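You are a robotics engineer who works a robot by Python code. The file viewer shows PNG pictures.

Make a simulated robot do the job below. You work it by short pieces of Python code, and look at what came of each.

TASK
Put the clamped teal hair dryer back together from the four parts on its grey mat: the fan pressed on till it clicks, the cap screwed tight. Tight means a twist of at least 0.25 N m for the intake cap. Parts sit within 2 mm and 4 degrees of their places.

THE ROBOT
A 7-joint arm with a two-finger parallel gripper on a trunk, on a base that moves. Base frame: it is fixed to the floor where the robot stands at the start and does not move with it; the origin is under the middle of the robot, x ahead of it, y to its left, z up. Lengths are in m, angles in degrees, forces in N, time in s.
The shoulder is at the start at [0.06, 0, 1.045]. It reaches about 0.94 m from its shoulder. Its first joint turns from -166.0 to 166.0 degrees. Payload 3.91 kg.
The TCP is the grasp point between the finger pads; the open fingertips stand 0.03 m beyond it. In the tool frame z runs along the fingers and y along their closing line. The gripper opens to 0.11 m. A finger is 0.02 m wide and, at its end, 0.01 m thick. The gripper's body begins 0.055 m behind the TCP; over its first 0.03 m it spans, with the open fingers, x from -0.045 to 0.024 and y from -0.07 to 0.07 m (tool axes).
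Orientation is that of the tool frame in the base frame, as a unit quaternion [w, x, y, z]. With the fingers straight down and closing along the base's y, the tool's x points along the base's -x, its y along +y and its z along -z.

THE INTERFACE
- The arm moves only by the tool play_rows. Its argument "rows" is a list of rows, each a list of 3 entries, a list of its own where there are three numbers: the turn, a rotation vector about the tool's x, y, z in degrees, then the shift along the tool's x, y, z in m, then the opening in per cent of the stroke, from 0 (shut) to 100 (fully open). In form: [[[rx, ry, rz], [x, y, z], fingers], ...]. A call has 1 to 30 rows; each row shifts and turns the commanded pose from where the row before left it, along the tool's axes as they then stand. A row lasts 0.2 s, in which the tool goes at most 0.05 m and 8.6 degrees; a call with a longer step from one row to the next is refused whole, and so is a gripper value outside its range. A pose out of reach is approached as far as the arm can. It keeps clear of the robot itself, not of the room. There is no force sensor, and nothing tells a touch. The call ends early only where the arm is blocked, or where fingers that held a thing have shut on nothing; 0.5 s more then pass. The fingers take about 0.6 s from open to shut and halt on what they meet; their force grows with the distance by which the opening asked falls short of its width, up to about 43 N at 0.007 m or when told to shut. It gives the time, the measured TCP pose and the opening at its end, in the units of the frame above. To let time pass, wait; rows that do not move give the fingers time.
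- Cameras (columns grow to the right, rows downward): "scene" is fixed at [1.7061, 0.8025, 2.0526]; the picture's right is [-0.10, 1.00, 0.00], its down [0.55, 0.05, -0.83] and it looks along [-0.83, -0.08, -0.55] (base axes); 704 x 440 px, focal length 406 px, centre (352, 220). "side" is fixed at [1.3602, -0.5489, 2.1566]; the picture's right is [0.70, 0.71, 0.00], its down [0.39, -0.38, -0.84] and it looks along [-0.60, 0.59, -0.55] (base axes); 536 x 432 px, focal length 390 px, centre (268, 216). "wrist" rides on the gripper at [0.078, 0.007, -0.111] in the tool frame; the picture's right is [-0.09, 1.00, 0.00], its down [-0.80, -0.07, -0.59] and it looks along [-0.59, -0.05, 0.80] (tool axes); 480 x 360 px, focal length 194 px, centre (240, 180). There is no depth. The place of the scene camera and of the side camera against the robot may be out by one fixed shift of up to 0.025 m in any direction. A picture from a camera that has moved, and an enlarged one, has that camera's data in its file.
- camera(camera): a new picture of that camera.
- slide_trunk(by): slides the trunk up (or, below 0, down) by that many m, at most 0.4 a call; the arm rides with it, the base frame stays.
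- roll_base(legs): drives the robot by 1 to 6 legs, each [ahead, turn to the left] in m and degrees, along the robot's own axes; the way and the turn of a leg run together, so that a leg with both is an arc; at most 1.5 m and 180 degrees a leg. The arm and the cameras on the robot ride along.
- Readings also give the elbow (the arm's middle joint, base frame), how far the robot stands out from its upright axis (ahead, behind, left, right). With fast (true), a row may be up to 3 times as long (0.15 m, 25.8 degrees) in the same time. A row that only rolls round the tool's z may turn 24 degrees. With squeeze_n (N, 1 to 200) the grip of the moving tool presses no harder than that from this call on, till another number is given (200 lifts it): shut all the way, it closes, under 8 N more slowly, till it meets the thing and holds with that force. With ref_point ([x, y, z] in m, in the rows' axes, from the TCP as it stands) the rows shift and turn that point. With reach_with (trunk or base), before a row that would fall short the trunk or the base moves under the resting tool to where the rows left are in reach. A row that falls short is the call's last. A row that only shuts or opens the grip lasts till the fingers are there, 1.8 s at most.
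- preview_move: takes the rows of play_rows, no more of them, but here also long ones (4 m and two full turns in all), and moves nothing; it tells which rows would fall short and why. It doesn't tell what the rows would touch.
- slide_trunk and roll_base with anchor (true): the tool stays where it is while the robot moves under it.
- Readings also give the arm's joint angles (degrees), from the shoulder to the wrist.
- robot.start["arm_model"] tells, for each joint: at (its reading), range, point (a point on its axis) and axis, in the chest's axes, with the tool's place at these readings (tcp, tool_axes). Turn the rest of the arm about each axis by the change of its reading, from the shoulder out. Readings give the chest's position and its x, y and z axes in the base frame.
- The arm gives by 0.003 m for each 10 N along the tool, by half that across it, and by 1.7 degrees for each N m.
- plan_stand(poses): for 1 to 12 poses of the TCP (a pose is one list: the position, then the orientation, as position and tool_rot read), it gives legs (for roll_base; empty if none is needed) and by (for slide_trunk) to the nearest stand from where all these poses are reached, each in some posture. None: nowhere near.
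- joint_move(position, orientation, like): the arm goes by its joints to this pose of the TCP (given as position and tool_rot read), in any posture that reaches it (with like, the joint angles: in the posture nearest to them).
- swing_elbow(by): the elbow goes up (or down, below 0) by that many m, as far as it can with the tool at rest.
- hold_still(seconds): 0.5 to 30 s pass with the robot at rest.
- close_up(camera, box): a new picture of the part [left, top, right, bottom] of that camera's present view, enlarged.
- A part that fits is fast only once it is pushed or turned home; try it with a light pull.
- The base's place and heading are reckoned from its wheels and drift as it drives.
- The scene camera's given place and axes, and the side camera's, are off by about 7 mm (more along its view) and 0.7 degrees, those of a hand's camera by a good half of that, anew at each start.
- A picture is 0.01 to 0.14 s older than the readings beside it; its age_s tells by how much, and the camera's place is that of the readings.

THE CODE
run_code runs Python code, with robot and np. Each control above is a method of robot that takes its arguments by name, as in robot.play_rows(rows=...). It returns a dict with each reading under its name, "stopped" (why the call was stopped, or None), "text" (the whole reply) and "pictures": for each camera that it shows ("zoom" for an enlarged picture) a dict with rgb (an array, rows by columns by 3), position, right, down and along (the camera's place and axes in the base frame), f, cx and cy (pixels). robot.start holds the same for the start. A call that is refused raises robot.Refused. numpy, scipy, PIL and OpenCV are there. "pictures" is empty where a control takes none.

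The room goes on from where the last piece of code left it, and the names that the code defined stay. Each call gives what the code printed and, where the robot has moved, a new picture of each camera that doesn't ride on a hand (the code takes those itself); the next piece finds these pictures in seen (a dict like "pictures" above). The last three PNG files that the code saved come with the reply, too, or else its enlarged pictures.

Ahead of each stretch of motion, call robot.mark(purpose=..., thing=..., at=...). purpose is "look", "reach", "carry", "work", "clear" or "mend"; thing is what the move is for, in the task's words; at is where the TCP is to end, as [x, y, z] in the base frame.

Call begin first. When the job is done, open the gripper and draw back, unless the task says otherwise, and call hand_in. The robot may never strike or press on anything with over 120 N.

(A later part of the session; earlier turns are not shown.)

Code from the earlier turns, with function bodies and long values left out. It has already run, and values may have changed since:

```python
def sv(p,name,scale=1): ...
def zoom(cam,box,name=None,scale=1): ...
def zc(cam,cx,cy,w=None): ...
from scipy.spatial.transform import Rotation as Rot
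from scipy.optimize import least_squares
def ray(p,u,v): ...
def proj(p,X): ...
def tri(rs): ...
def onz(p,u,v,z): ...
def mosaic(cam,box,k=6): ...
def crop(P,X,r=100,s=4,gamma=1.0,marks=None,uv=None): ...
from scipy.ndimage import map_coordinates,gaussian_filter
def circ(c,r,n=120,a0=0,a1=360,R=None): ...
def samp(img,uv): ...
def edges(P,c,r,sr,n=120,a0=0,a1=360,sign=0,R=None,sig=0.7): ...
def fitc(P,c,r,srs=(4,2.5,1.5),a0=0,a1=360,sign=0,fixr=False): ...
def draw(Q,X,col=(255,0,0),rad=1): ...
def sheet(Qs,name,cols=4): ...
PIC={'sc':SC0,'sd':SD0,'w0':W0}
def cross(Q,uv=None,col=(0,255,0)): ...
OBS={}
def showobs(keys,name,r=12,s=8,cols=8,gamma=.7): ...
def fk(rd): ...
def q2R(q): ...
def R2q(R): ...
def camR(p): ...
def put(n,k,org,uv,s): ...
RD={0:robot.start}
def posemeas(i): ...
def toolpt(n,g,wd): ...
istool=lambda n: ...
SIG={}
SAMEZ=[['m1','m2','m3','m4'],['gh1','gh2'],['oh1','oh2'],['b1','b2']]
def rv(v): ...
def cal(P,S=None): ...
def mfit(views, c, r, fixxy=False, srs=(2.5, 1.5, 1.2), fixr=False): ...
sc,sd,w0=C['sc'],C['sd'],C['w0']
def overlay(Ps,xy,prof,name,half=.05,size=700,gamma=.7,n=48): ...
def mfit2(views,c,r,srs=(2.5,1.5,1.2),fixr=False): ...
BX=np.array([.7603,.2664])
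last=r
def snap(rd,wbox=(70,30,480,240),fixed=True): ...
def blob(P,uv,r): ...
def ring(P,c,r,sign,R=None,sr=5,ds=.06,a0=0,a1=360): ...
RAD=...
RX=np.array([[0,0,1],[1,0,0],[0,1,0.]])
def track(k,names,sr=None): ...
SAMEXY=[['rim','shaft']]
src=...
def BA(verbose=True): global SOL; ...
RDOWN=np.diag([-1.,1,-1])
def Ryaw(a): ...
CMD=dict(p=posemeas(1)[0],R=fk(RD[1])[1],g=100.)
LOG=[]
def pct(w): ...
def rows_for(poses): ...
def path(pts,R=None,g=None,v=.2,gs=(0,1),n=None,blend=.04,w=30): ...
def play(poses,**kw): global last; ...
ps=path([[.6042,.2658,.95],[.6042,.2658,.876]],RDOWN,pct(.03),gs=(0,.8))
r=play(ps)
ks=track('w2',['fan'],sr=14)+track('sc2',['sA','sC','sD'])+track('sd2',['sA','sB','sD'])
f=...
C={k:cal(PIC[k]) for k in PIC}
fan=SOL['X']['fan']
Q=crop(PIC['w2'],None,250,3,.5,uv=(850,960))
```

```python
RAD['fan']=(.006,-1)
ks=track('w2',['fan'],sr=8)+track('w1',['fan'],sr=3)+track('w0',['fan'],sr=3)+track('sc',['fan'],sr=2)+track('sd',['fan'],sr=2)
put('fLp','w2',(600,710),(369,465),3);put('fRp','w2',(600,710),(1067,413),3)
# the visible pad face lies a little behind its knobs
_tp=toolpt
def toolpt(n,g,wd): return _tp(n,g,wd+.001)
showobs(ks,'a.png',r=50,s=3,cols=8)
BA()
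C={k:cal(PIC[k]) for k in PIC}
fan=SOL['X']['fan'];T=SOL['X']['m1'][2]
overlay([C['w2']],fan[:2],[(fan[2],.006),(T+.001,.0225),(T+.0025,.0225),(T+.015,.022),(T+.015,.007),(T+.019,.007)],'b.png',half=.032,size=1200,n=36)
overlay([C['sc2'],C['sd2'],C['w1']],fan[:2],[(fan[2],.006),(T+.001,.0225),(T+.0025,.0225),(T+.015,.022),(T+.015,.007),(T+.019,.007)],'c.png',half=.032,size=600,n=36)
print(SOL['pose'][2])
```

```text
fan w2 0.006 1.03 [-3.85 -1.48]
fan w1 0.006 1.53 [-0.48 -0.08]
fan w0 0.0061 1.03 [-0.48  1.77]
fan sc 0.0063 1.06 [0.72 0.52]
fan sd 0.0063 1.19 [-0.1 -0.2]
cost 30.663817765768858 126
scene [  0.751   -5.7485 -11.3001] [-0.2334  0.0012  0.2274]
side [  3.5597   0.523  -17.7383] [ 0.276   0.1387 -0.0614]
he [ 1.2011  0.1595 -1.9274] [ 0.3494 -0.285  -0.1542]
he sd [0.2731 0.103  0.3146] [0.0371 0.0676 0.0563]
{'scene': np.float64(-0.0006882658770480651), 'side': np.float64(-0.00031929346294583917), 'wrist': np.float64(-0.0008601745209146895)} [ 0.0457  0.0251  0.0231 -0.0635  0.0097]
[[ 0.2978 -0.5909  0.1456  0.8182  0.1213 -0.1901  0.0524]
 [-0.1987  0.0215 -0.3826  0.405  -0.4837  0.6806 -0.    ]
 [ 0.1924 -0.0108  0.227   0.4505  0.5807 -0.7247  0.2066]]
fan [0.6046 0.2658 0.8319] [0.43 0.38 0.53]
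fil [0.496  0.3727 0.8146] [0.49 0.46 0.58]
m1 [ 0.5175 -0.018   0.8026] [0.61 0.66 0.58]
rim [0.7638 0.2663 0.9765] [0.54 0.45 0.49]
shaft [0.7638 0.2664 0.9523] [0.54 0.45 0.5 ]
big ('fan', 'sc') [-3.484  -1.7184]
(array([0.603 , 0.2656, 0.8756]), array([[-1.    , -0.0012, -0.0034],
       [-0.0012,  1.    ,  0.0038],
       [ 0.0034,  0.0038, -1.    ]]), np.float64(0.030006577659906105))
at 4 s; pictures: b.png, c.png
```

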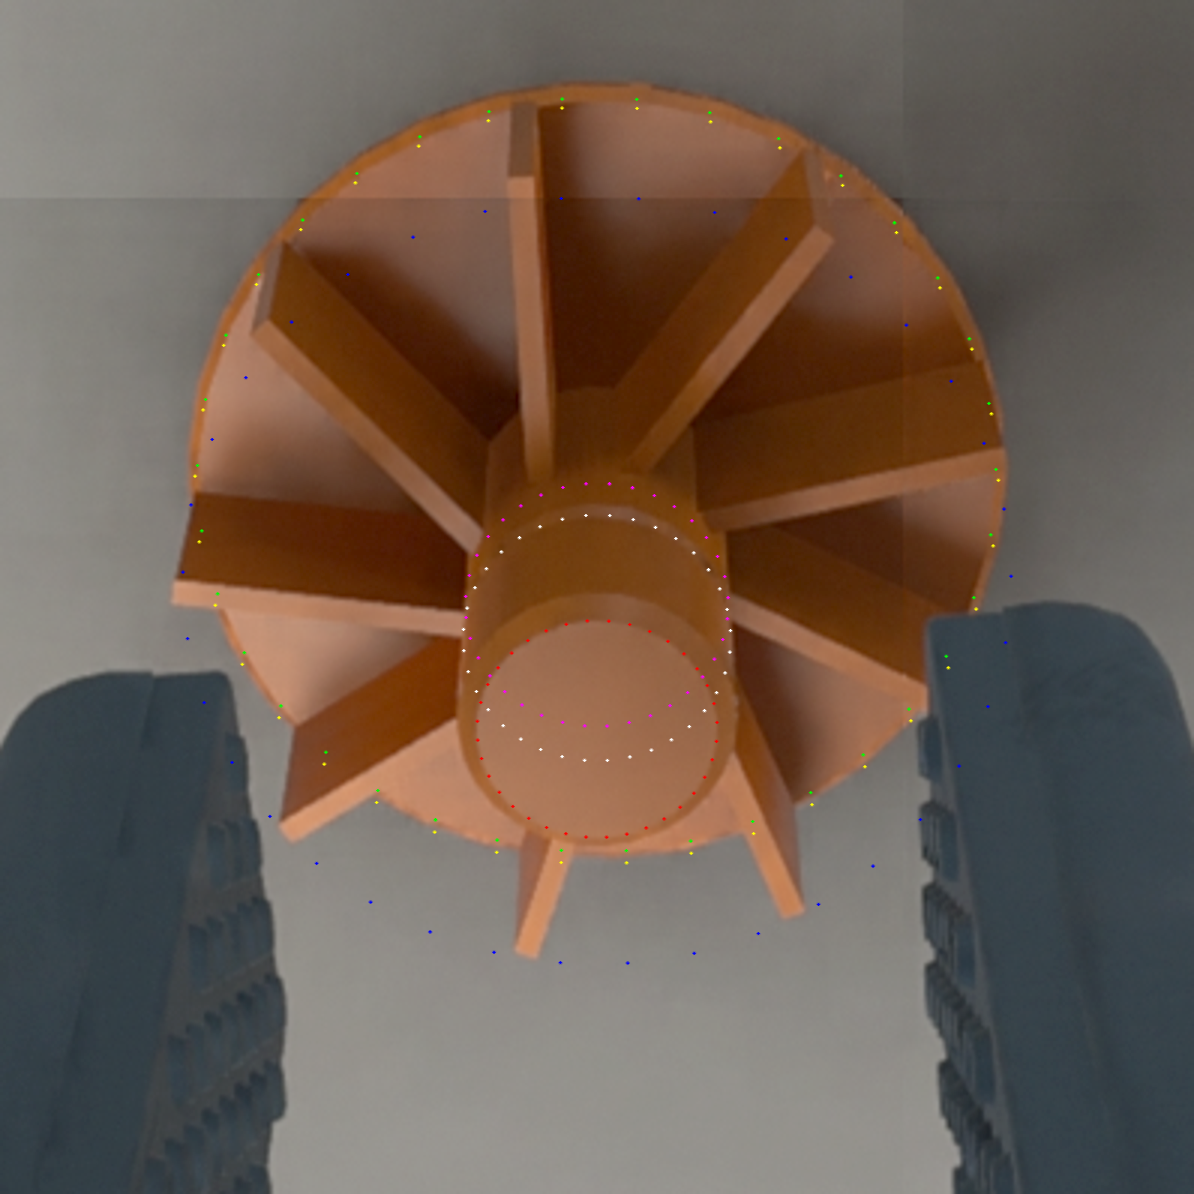

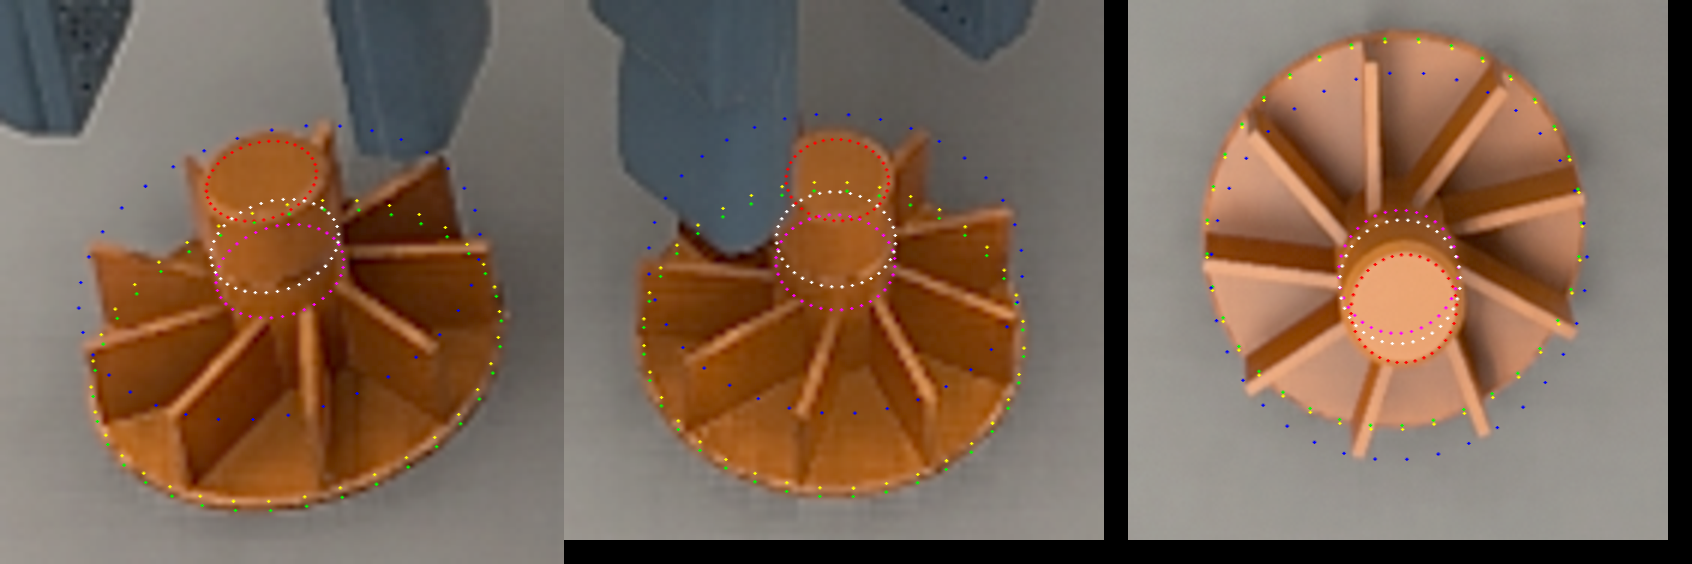

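```python
SIG['fan','sc']=1.5;SIG['fan','sd']=1.5;SIG['fan','w0']=1.5
def rebase(i):
    CMD['p'],CMD['R']=SOL['pose'][i][0].copy(),Rot.from_matrix(SOL['pose'][i][1]).as_matrix()
rebase(2)
ps=path([[.6042,.2658,.8487]],RDOWN,pct(.026),v=.06)
ps+=[(ps[-1][0],RDOWN,pct(.026)),(ps[-1][0],RDOWN,0)]
r=play(ps,squeeze_n=42)
i=snap(r,(160,80,318,198))
ks=track('sc3',['sA','sC','sD'])+track('sd3',['sA','sB','sD'])
C={k:cal(PIC[k]) for k in PIC}
FANP=lambda z0:[(z0+.0293,.006),(z0,.023),(z0+.002,.023),(z0+.014,.0225)]
overlay([C['sc3'],C['sd3'],C['w3']],[.6042,.2658],FANP(.8028),'c.png',half=.035,size=620,n=36)
```

```text
stopped None | t 5.7 cmd [0.6042 0.2658 0.8487] w 0.0127 
  read-cmd [ 0.7 -0.1 -0.1] [-0.46 -0.23  0.  ] fk-cmd [1.4 0.2 0.5] [-0.36 -0.3   0.05] 
  q [-33.0, 33.0, 5.5, 118.9, -7.3, 28.4, 44.1] chest [0.1987, 0.0004, 1.046]
sA sc3 0.0022 1.86 [0.42 0.32]
sC sc3 0.0022 1.69 [0.52 0.25]
sD sc3 0.0023 1.82 [0.77 0.2 ]
sA sd3 0.0022 1.89 [ 0.47 -0.05]
sB sd3 0.0022 1.85 [ 0.25 -0.2 ]
sD sd3 0.0022 1.85 [ 0.35 -0.5 ]
at 6 s; pictures: scene, side, c.png
```

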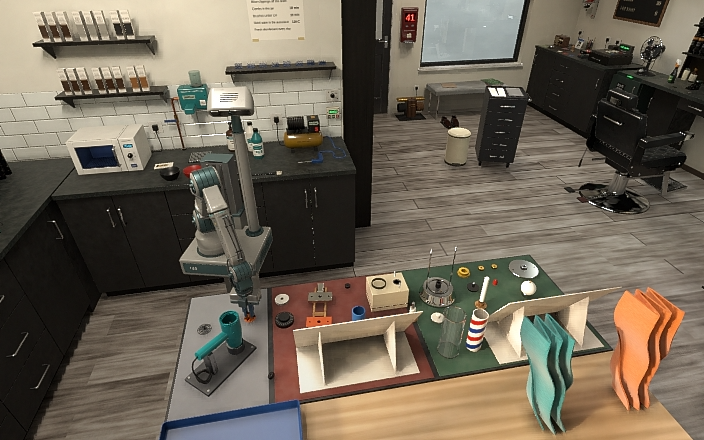

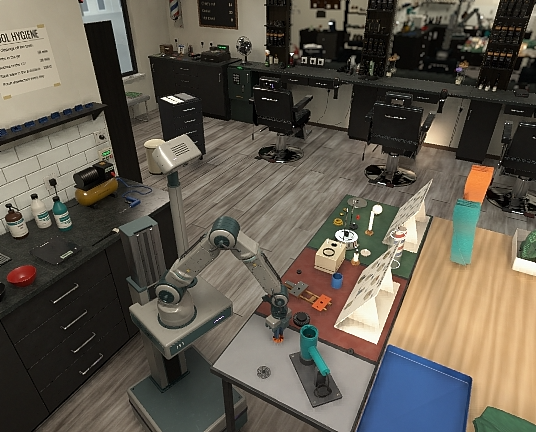

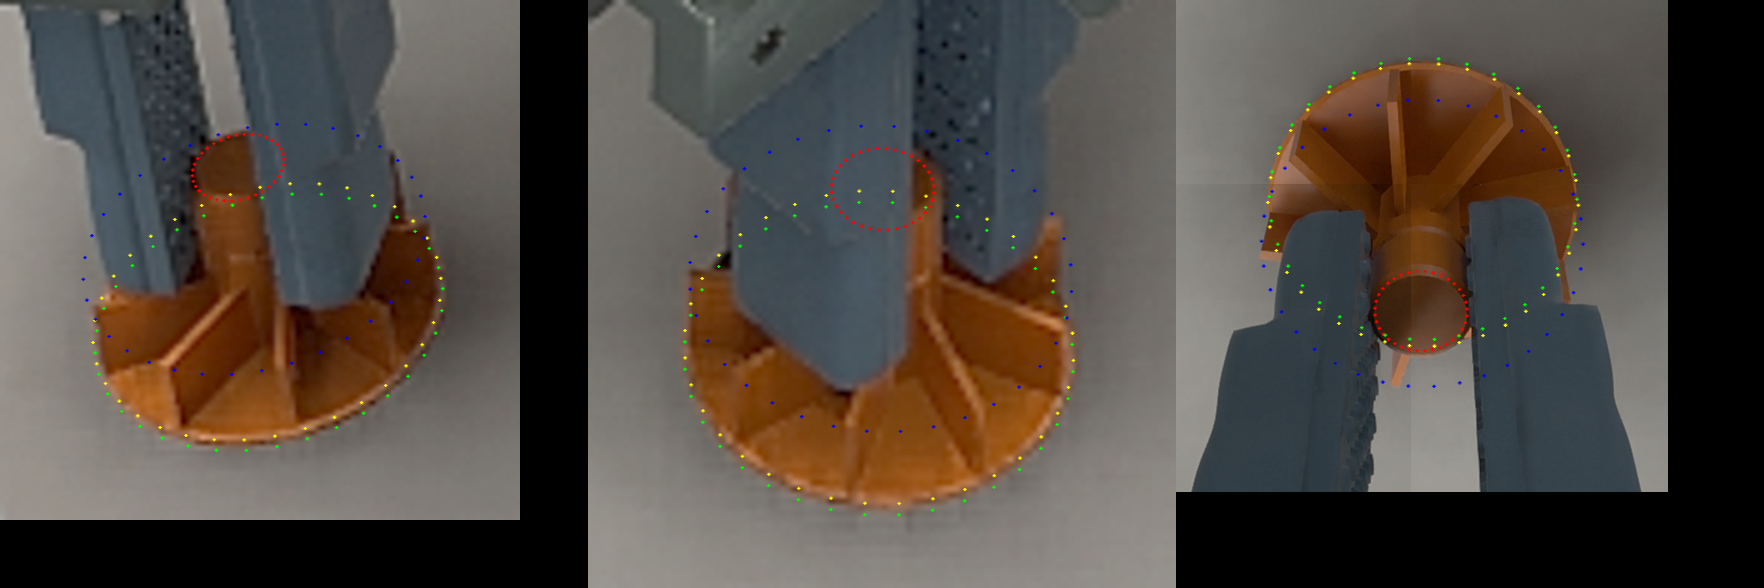

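```python
# back to the frame of the true commanded pose
p2,R2=SOL['pose'][2][:2]
CMD['p']=np.array([.6042,.2658,.876])+RDOWN@R2.T@(CMD['p']-p2);CMD['R']=Rot.from_matrix(RDOWN@R2.T@RDOWN).as_matrix()
print(CMD)
robot.mark(purpose='carry',thing='fan',at=[.7638,.2663,.981])
ps=path([[.606,.266,1.07],[.7638,.2663,1.07]],RDOWN,blend=.11)
print(robot.preview_move(rows=rows_for(ps))['text'])
r=play(ps)
i=snap(r,(160,20,318,198))
ks=track('sc4',['sA','sC','sD'])+track('sd4',['sA','sB','sD'])
C={k:cal(PIC[k]) for k in PIC}
BX=SOL['X']['rim'][:2];ZR=SOL['X']['rim'][2]
BARP=lambda:[(ZR,.0337),(ZR,.0297),(ZR-.0063,.028),(ZR-.0095,.0246),(ZR-.0242,.002)]
overlay([C['w4']],BX,BARP(),'a.png',half=.05,size=1300,n=48)
sheet([crop(C[k],CMD['p']-[0,0,.04],140,3,.7) for k in('sc4','sd4')],'b.png',2)
```

```text
{'p': array([0.6055, 0.2659, 0.8491]), 'R': array([[-1.    ,  0.0012,  0.0034],
       [ 0.0012,  1.    , -0.0038],
       [-0.0034, -0.0038, -1.    ]]), 'g': 0}
every row is in reach
stopped None | t 8.8 cmd [0.7638 0.2663 1.07  ] w 0.0127 
  read-cmd [-1.2 -1.  -0.5] [-0.34  0.23  0.11] fk-cmd [-1.1 -0.9  0.6] [-0.29  0.11  0.06] 
  q [-24.0, 30.9, 5.7, 78.1, -3.3, 71.4, 30.0] chest [0.1986, 0.0003, 1.046]
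sA sc4 0.0022 1.9 [0.93 1.85]
sC sc4 0.0023 1.49 [1.38 1.08]
sD sc4 0.0022 1.93 [1.18 1.7 ]
sA sd4 0.0022 1.89 [-0.3   0.52]
sB sd4 0.0022 1.8 [-0.3   0.72]
sD sd4 0.0022 1.77 [-0.52  0.98]
at 9 s; pictures: scene, side, a.png, b.png
```

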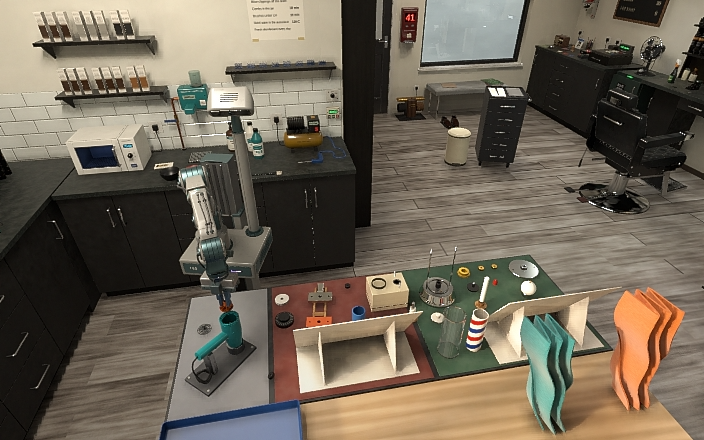

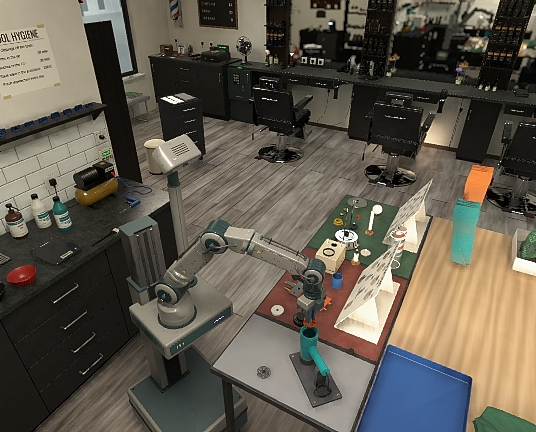

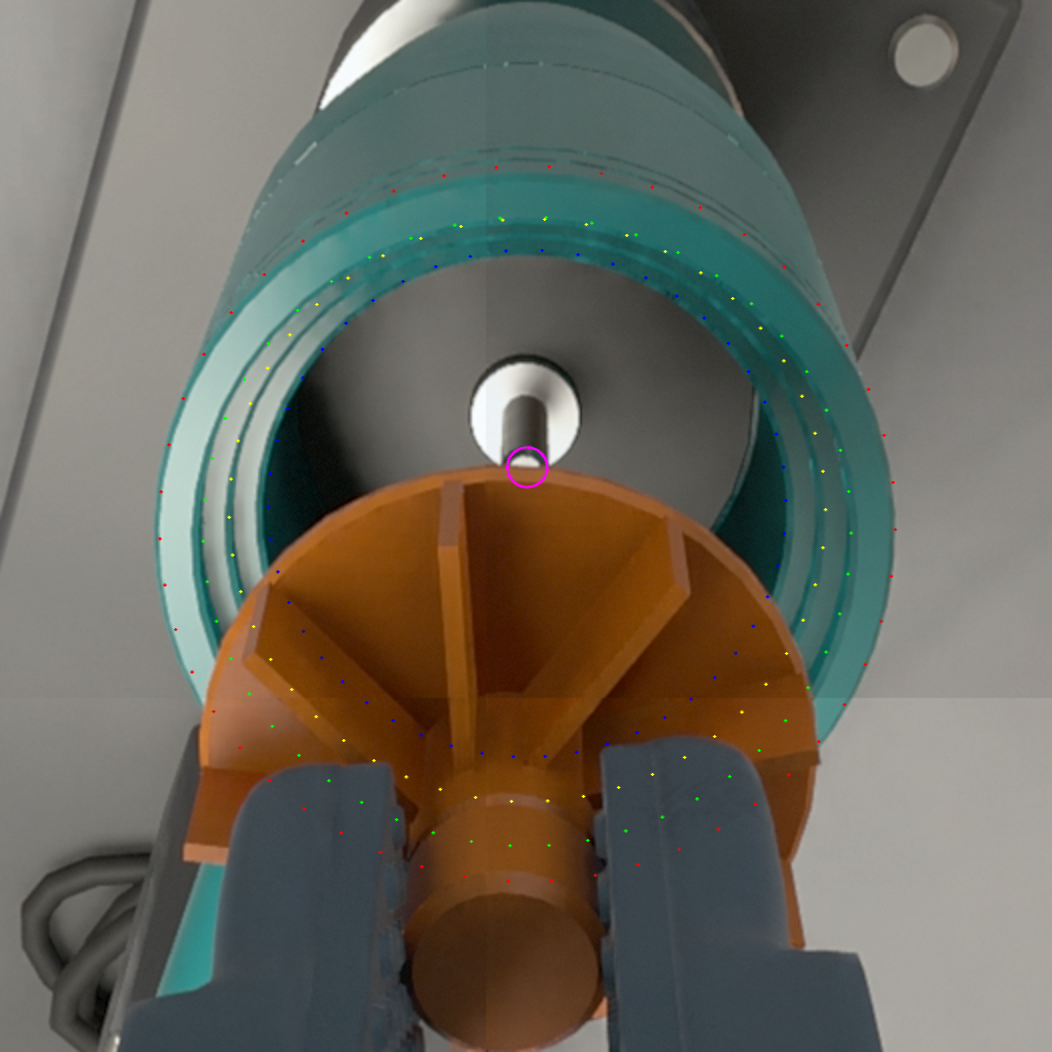

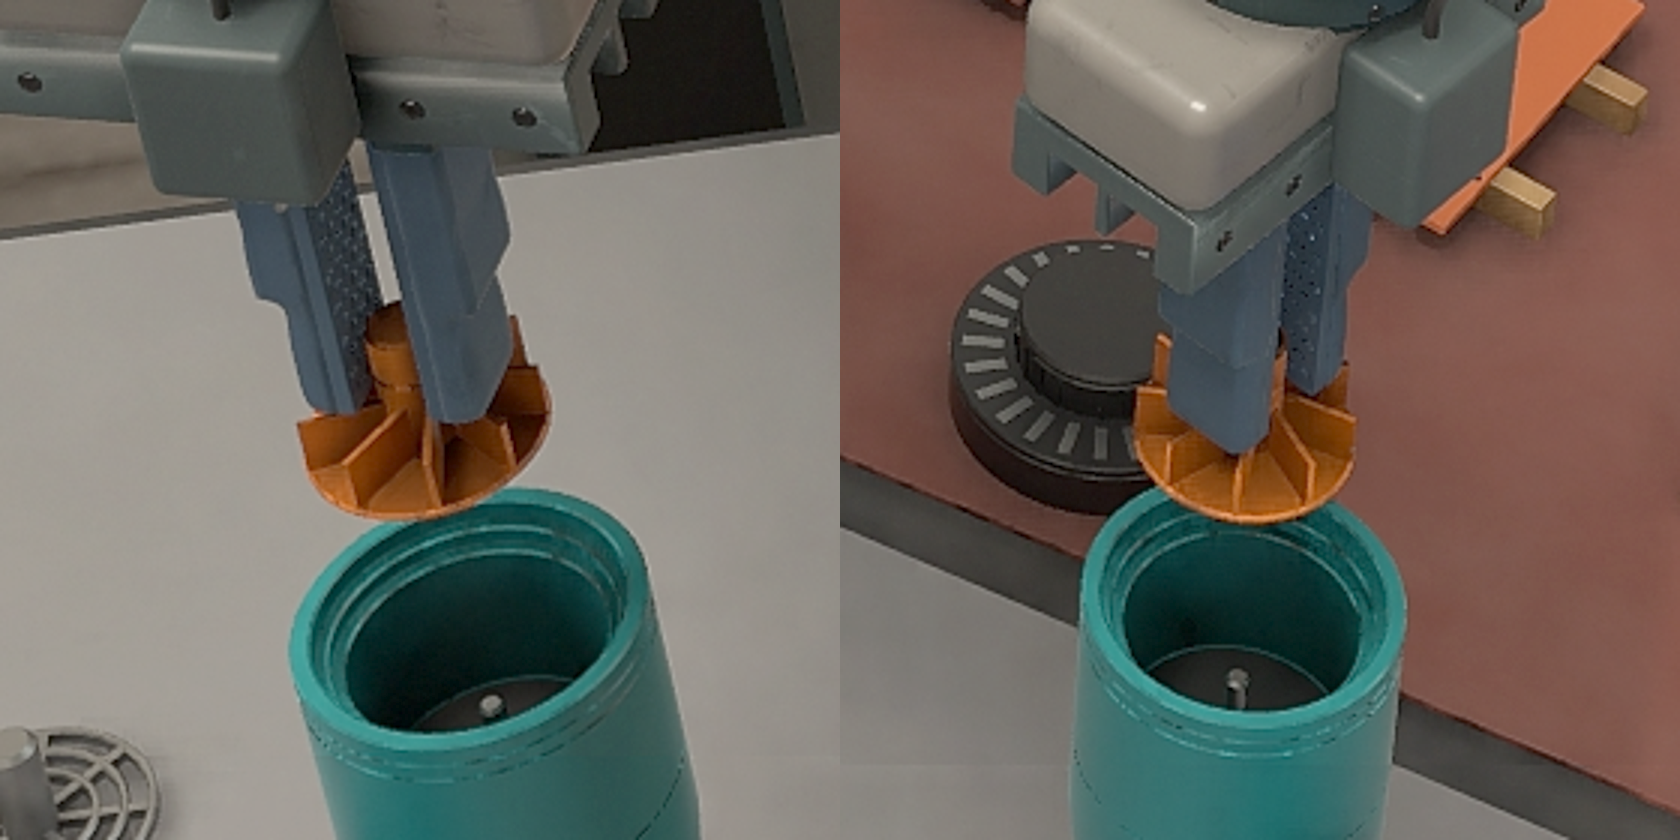

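```python
f=fitc(C['w4'],np.r_[BX,ZR],.0298,srs=(6,3,2),a0=180-100,a1=180+100,sign=1);print(f['c'],f['r'],f['rms']);OBS['rim','w4']=f['uv']
f=fitc(C['w4'],np.r_[BX,ZR],.0339,srs=(6,3,2),a0=180-100,a1=180+100,sign=0);print(f['c'],f['r'],f['rms'])
track('w4',['b3','b4'])
BA()
C={k:cal(PIC[k]) for k in PIC}
BX=SOL['X']['rim'][:2];ZR=SOL['X']['rim'][2]
print('collar',mfit2([(C['w4'],'near',140,-1)],np.r_[BX,.936],.006,srs=(6,3,2)))
print('ledge1',mfit2([(C['w4'],-90,40,1),(C['w4'],100,30,1),(C['sc'],'far',100,1),(C['sd'],'far',100,1)],np.r_[BX,ZR-.006],.0277,srs=(2,1.5)))
print('ledge2',mfit2([(C['w4'],-100,30,1),(C['w4'],100,30,1),(C['sc'],'far',100,1),(C['sd'],'far',100,1)],np.r_[BX,ZR-.009],.025,srs=(2,1.5)))
p4,R4,_=SOL['pose'][4];print(p4,np.degrees(Rot.from_matrix(R4@RDOWN.T).as_rotvec()))
fb=mfit([(C['w4'],'near',80,1),(C['sc4'],'near',75,0),(C['sd4'],'near',75,0)],p4+R4@[0.0003,0,.0458],.0228,srs=(3,2,1.5));print(fb,R4.T@(fb[0]-p4))
ft=ring(C['w4'],fb[0]+[0,0,.029],.006,0,sr=8,ds=.01);print(ft,onz(C['w4'],*ft[0],fb[0][2]+.029))
overlay([C['sc4'],C['sd4'],C['w4']],fb[0][:2],FANP(fb[0][2]),'c.png',half=.029,size=640,n=36)
```

```text
[0.7653 0.2659 0.9765] 0.030757421058392465 0.4622999510971896
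[0.7644 0.2662 0.9765] 0.033723829011774654 0.22389098933860707
b3 w4 0.0046 1.61 [ 0.08 -0.63]
b4 w4 0.0045 1.85 [-0.48 -0.9 ]
cost 36.51138072458038 156
scene [ 1.334  -7.5222 -9.5478] [-0.2015 -0.0363  0.1701]
side [  3.8663   0.1478 -17.1512] [ 0.269   0.1447 -0.0852]
he [ 1.6879  0.1891 -2.1676] [ 0.3522 -0.379  -0.1377]
he sd [0.2459 0.0981 0.2831] [0.0355 0.0658 0.0525]
{'scene': np.float64(-0.0003566626393650899), 'side': np.float64(-0.00021690408586937554), 'wrist': np.float64(0.0002609188530484672)} [ 0.0457  0.0251  0.0234 -0.0638  0.0097]
[[ 0.2789 -0.5042  0.3205  0.9773  0.7165 -0.5274  0.1361]
 [-0.1947 -0.0683 -0.1311  0.6136  0.2644  0.3034 -0.    ]
 [ 0.3137 -0.1795  0.4843  0.0087  0.1446 -0.6953  0.2216]
 [ 0.0347  0.2562  0.0601  0.1425  0.0077  0.3119  0.    ]
 [-0.1505  0.0066 -0.8869 -0.2045 -1.4321  0.0421 -0.    ]]
fan [0.6046 0.2656 0.8324] [0.44 0.3  0.76]
fil [0.4963 0.3727 0.8149] [0.42 0.38 0.49]
m1 [ 0.5176 -0.0179  0.8028] [0.5  0.55 0.47]
rim [0.7645 0.266  0.9775] [0.35 0.3  0.37]
shaft [0.7645 0.2661 0.9531] [0.36 0.31 0.4 ]
collar (array([0.7645, 0.266 , 0.9343]), np.float64(0.005700187018197728), np.float64(0.10205937969652618))
ledge1 (array([0.7645, 0.266 , 0.9722]), np.float64(0.027308308065057917), np.float64(0.21524069869281398))
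ledge2 (array([0.7645, 0.266 , 0.9681]), np.float64(0.024908645012752202), np.float64(0.2737204591938981))
[0.7625 0.2654 1.0692] [-0.3296  0.0857  0.0914]
(array([0.7618, 0.2652, 1.0242]), np.float64(0.022469132147555745), np.float64(0.2054175720848328)) [0.0006 0.0001 0.045 ]
(array([483.407 , 846.4618]), np.float64(0.006024666666666667), np.float64(1.1955949889859936), array([-0.15, -2.1 ])) [0.7614 0.2652 1.0532]
at 9 s; pictures: c.png
```

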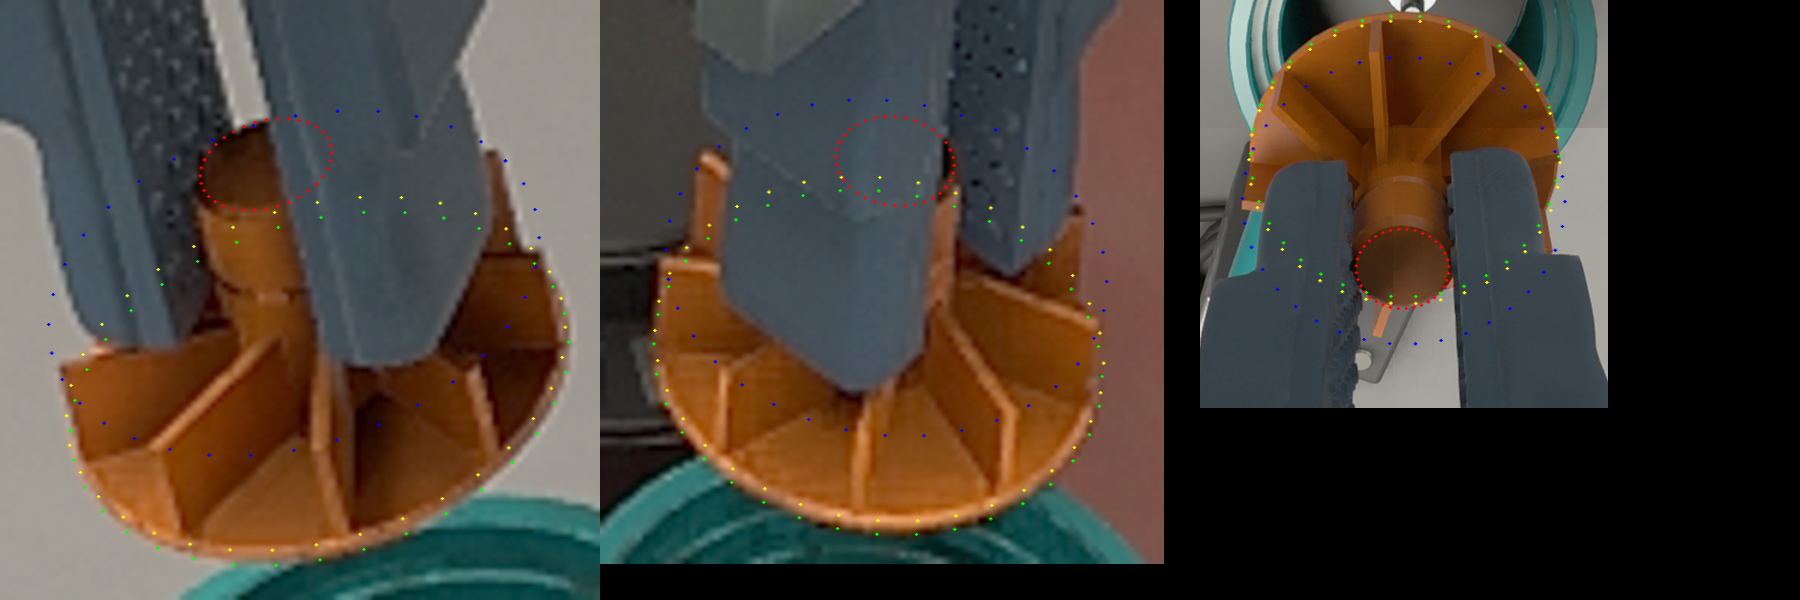

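```python
OBS['rim','w4']=f['uv'];BA(False)
BX=SOL['X']['rim'][:2];ZR=SOL['X']['rim'][2];print(BX,ZR,SOL['pose'][4][0])
r=play(path([[BX[0]+.0008+.0006,BX[1]+.0005,1.019]],RDOWN,v=.08))
i=snap(r,(160,60,318,178))
def meas(i,rim=True):
    global C,BX,ZR
    import io,contextlib
    with contextlib.redirect_stdout(io.StringIO()):
        track('sc%d'%i,['sA','sC','sD']);track('sd%d'%i,['sA','sB','sD'])
    if rim:
        f=fitc(cal(PIC['w%d'%i]),np.r_[BX,ZR],.0337,srs=(7,3,2),a0=85,a1=275,sign=0);print('rim',f['c'],f['r'],f['rms']);OBS['rim','w%d'%i]=f['uv']
    BA(False);C={k:cal(PIC[k]) for k in PIC};BX=SOL['X']['rim'][:2];ZR=SOL['X']['rim'][2]
    p,R,_=SOL['pose'][i];print('barrel',BX,ZR,'tcp',p,np.degrees(Rot.from_matrix(R@RDOWN.T).as_rotvec()));return p,R
p,R=meas(i)
fb=mfit([(C['w5'],'near',80,0),(C['sc5'],'near',75,0),(C['sd5'],'near',75,0)],p+R@[0.0008,0,.0457],.0228,srs=(2,1.5));print(fb,R.T@(fb[0]-p))
print('fan bottom by hand',p+R@[0.0008,0.0001,.0457])
overlay([C['w5']],BX,BARP()[:2]+FANP(p[2]-.0457),'a.png',half=.042,size=1400,n=48)
overlay([C['sc5'],C['sd5']],BX,BARP()[:2]+FANP(p[2]-.0457),'b.png',half=.042,size=800,n=48)
```

```text
cost 31.17424193143756 156
[0.764  0.2661] 0.9768407921578767 [0.7626 0.2653 1.0692]
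stopped None | t 10.2 cmd [0.7654 0.2666 1.019 ] w 0.0127 
  read-cmd [-1.3  0.2 -0.3] [-0.34  0.23  0.11] fk-cmd [-1.2  0.9  0.7] [-0.3   0.11  0.15] 
  q [-24.2, 33.5, 5.5, 82.3, -3.6, 64.6, 30.3] chest [0.1988, 0.0004, 1.046]
rim [0.7639 0.2664 0.9768] 0.0337428047249294 0.29592763299122893
cost 35.17984646362666 170
barrel [0.7639 0.2662] 0.9767973122743049 tcp [0.7642 0.267  1.0189] [-0.3189  0.1147  0.1438]
(array([0.763 , 0.2669, 0.9743]), np.float64(0.023030294998115854), np.float64(0.2644764746427194)) [0.0011 0.0001 0.0446]
fan bottom by hand [0.7633 0.2668 0.9732]
at 10 s; pictures: scene, side, a.png, b.png
```

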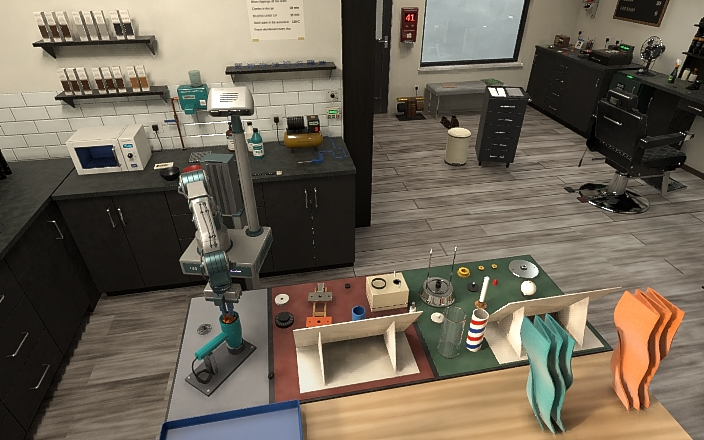

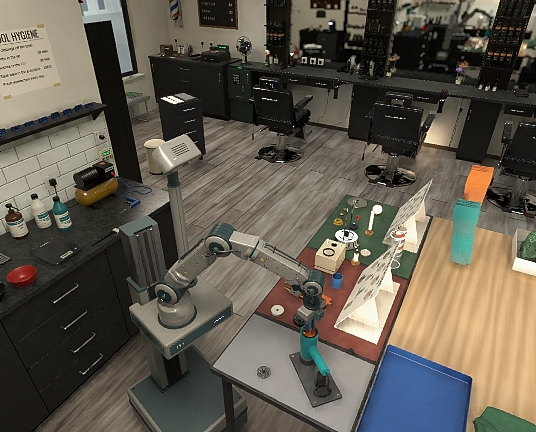

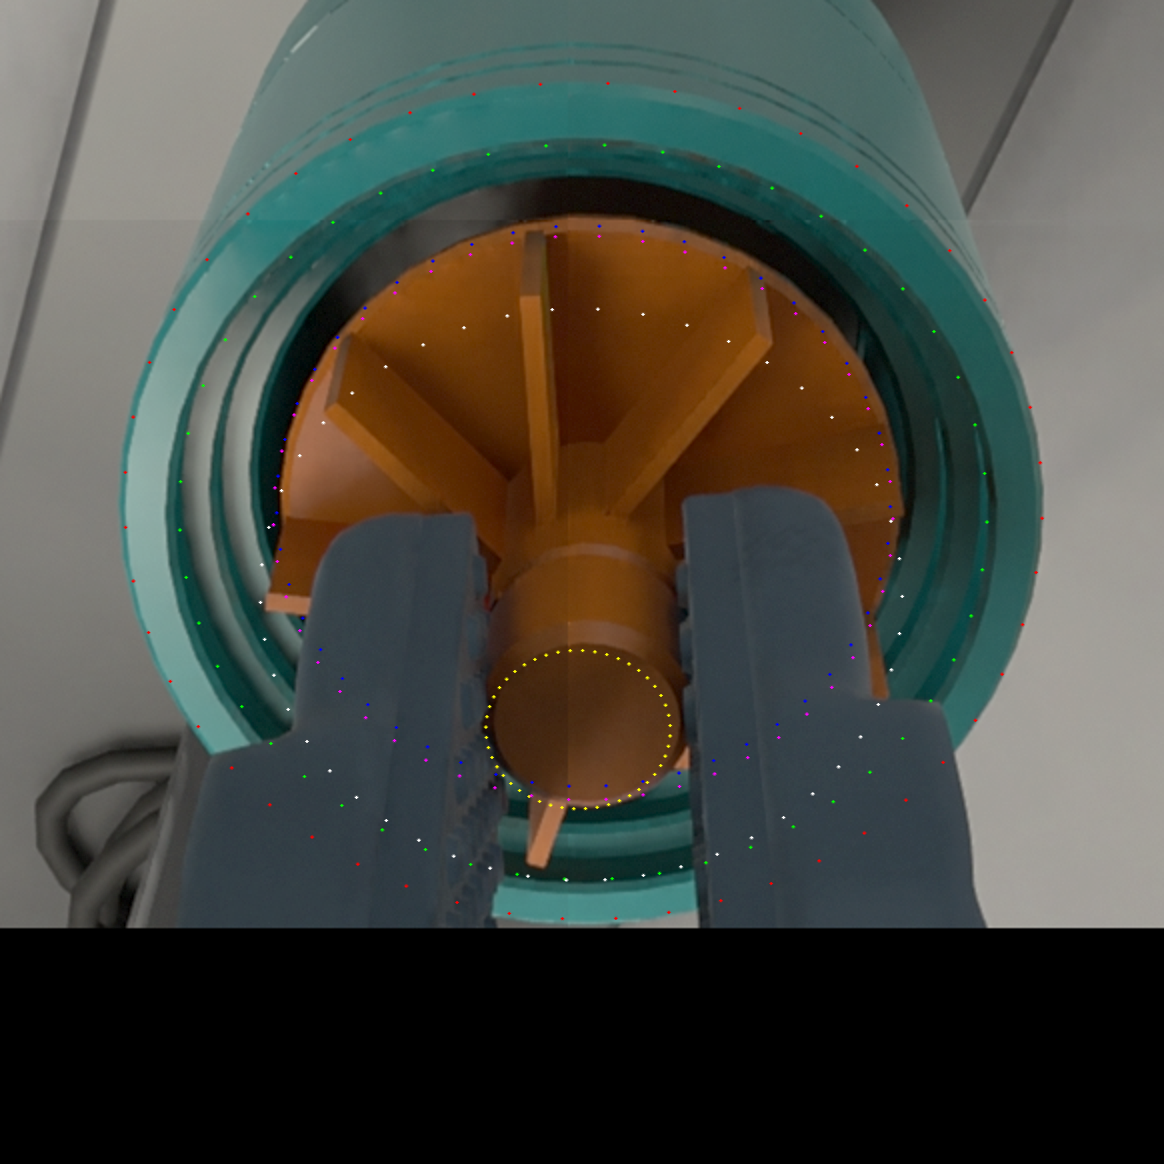

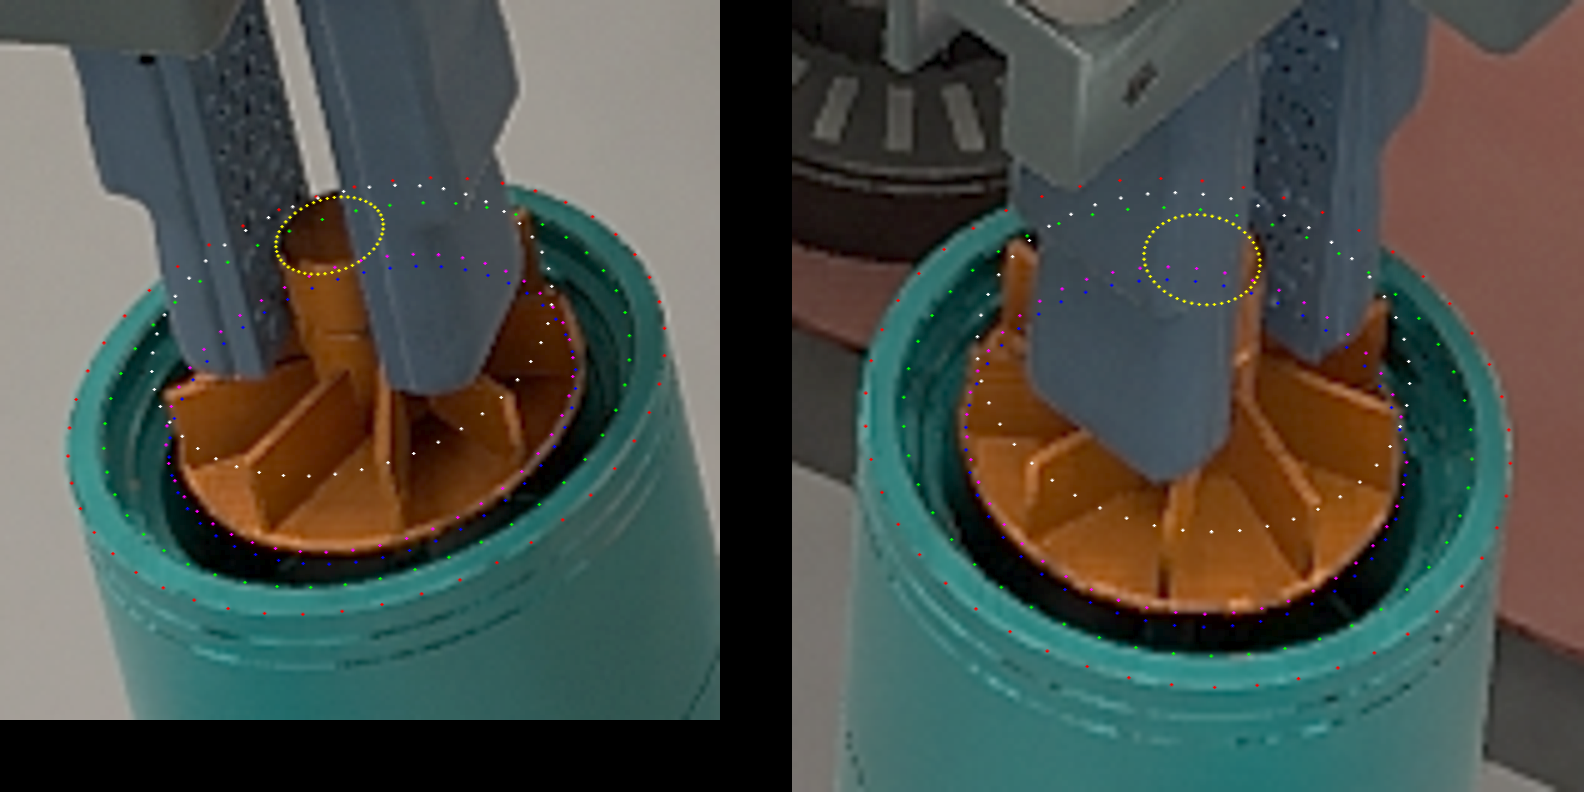

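```python
r=play(path([[.7663,.266,1.006],[.7663,.266,.991]],RDOWN,v=.03,blend=.004))
i=snap(r,(160,60,318,178));p,R=meas(i)
overlay([C['w%d'%i]],BX,BARP()[:2]+FANP(p[2]-.0452),'a.png',half=.042,size=1400,n=48)
overlay([C['sc%d'%i],C['sd%d'%i]],BX,BARP()[:2]+FANP(p[2]-.0452)[:1],'b.png',half=.042,size=800,n=48)
```

```text
stopped None | t 11.8 cmd [0.7663 0.266  0.991 ] w 0.0127 
  read-cmd [-0.6  0.4 -0.1] [0.11 0.11 0.  ] fk-cmd [-0.6  0.5  0.9] [ 0.14 -0.01  0.12] 
  q [-23.9, 35.1, 5.5, 84.4, -3.5, 60.6, 30.1] chest [0.1987, 0.0003, 1.046]
rim [0.7649 0.2663 0.9768] 0.0340276809714188 0.17286493517018242
cost 41.53854283609756 184
barrel [0.7641 0.2662] 0.976989913537863 tcp [0.7653 0.2664 0.9909] [0.048  0.0934 0.0562]
at 12 s; pictures: scene, side, a.png, b.png
```

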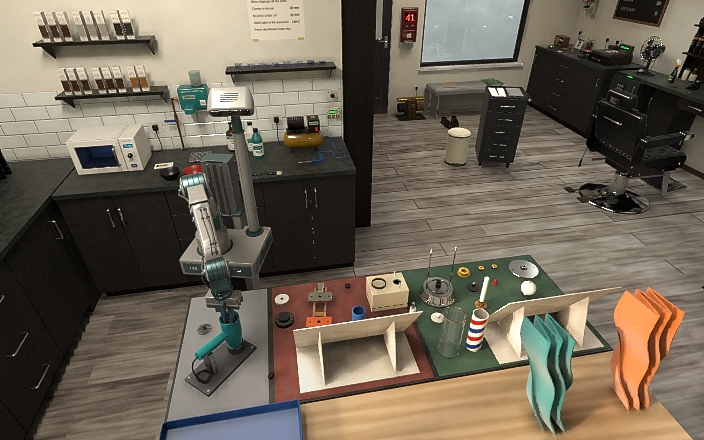

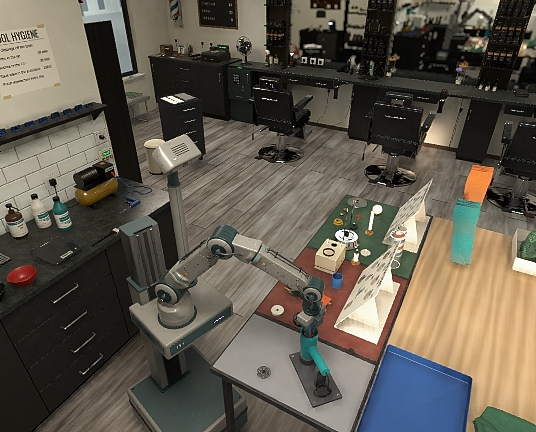

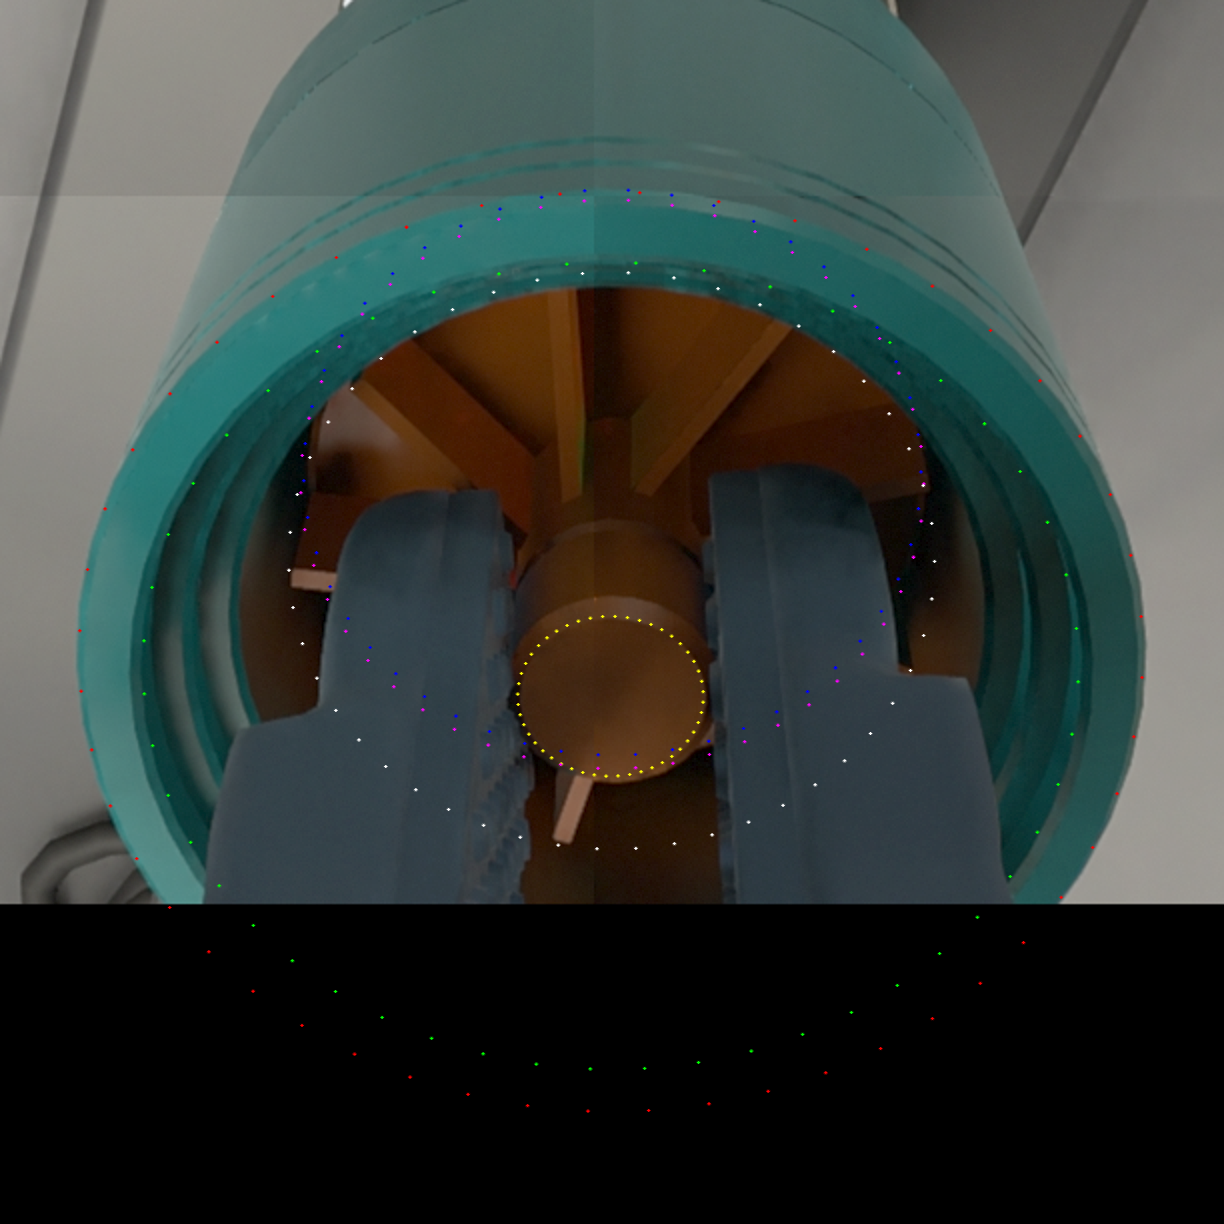

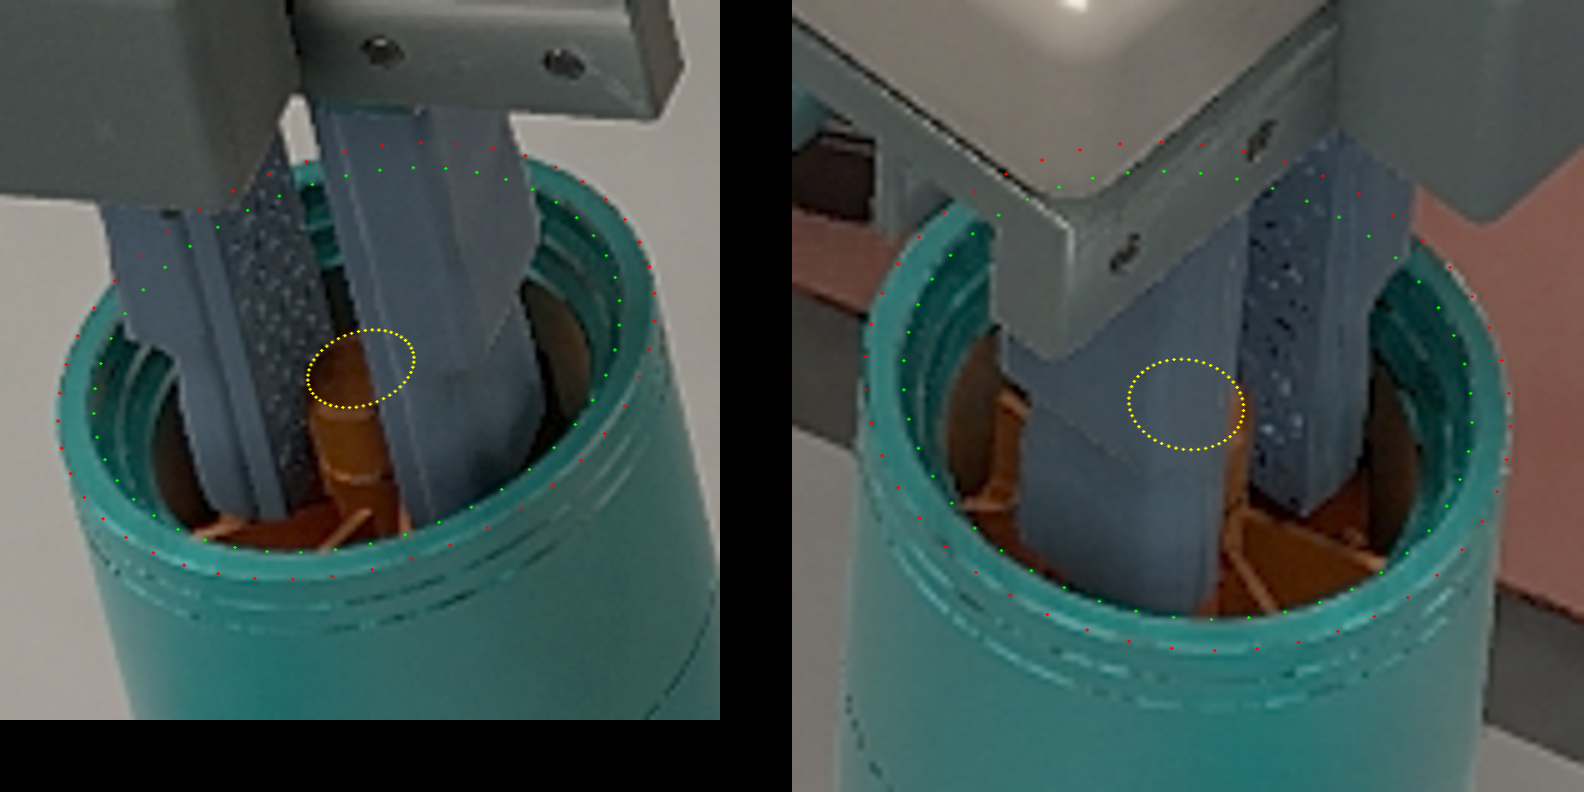

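```python
robot.mark(purpose='work',thing='fan',at=[.765,.266,.979])
r=play(path([[.766,.266,.970]],RDOWN,v=.02))
i=snap(r,(160,80,318,198));p,R=meas(i)
overlay([C['w%d'%i]],BX,BARP()[:2]+FANP(p[2]-.0452),'a.png',half=.042,size=1400,n=48)
overlay([C['sc%d'%i],C['sd%d'%i]],BX,BARP()[:2]+FANP(p[2]-.0452)[:1],'b.png',half=.042,size=800,n=48)
```

```text
stopped None | t 13.5 cmd [0.766 0.266 0.97 ] w 0.0127 
  read-cmd [-0.9  0.  11.5] [ 0.23 -0.34  0.11] fk-cmd [-0.3 -0.1 11.6] [ 0.41 -0.43  0.08] 
  q [-23.9, 35.8, 5.4, 85.1, -3.5, 58.8, 30.1] chest [0.1972, -0.0007, 1.0455]
rim [0.7645 0.2661 0.977 ] 0.03388862984474917 0.17897796209770936
cost 43.99624683364413 198
barrel [0.7641 0.2662] 0.9770249022353666 tcp [0.7652 0.266  0.9813] [ 0.3655 -0.3957  0.1027]
at 14 s; pictures: scene, side, a.png, b.png
```

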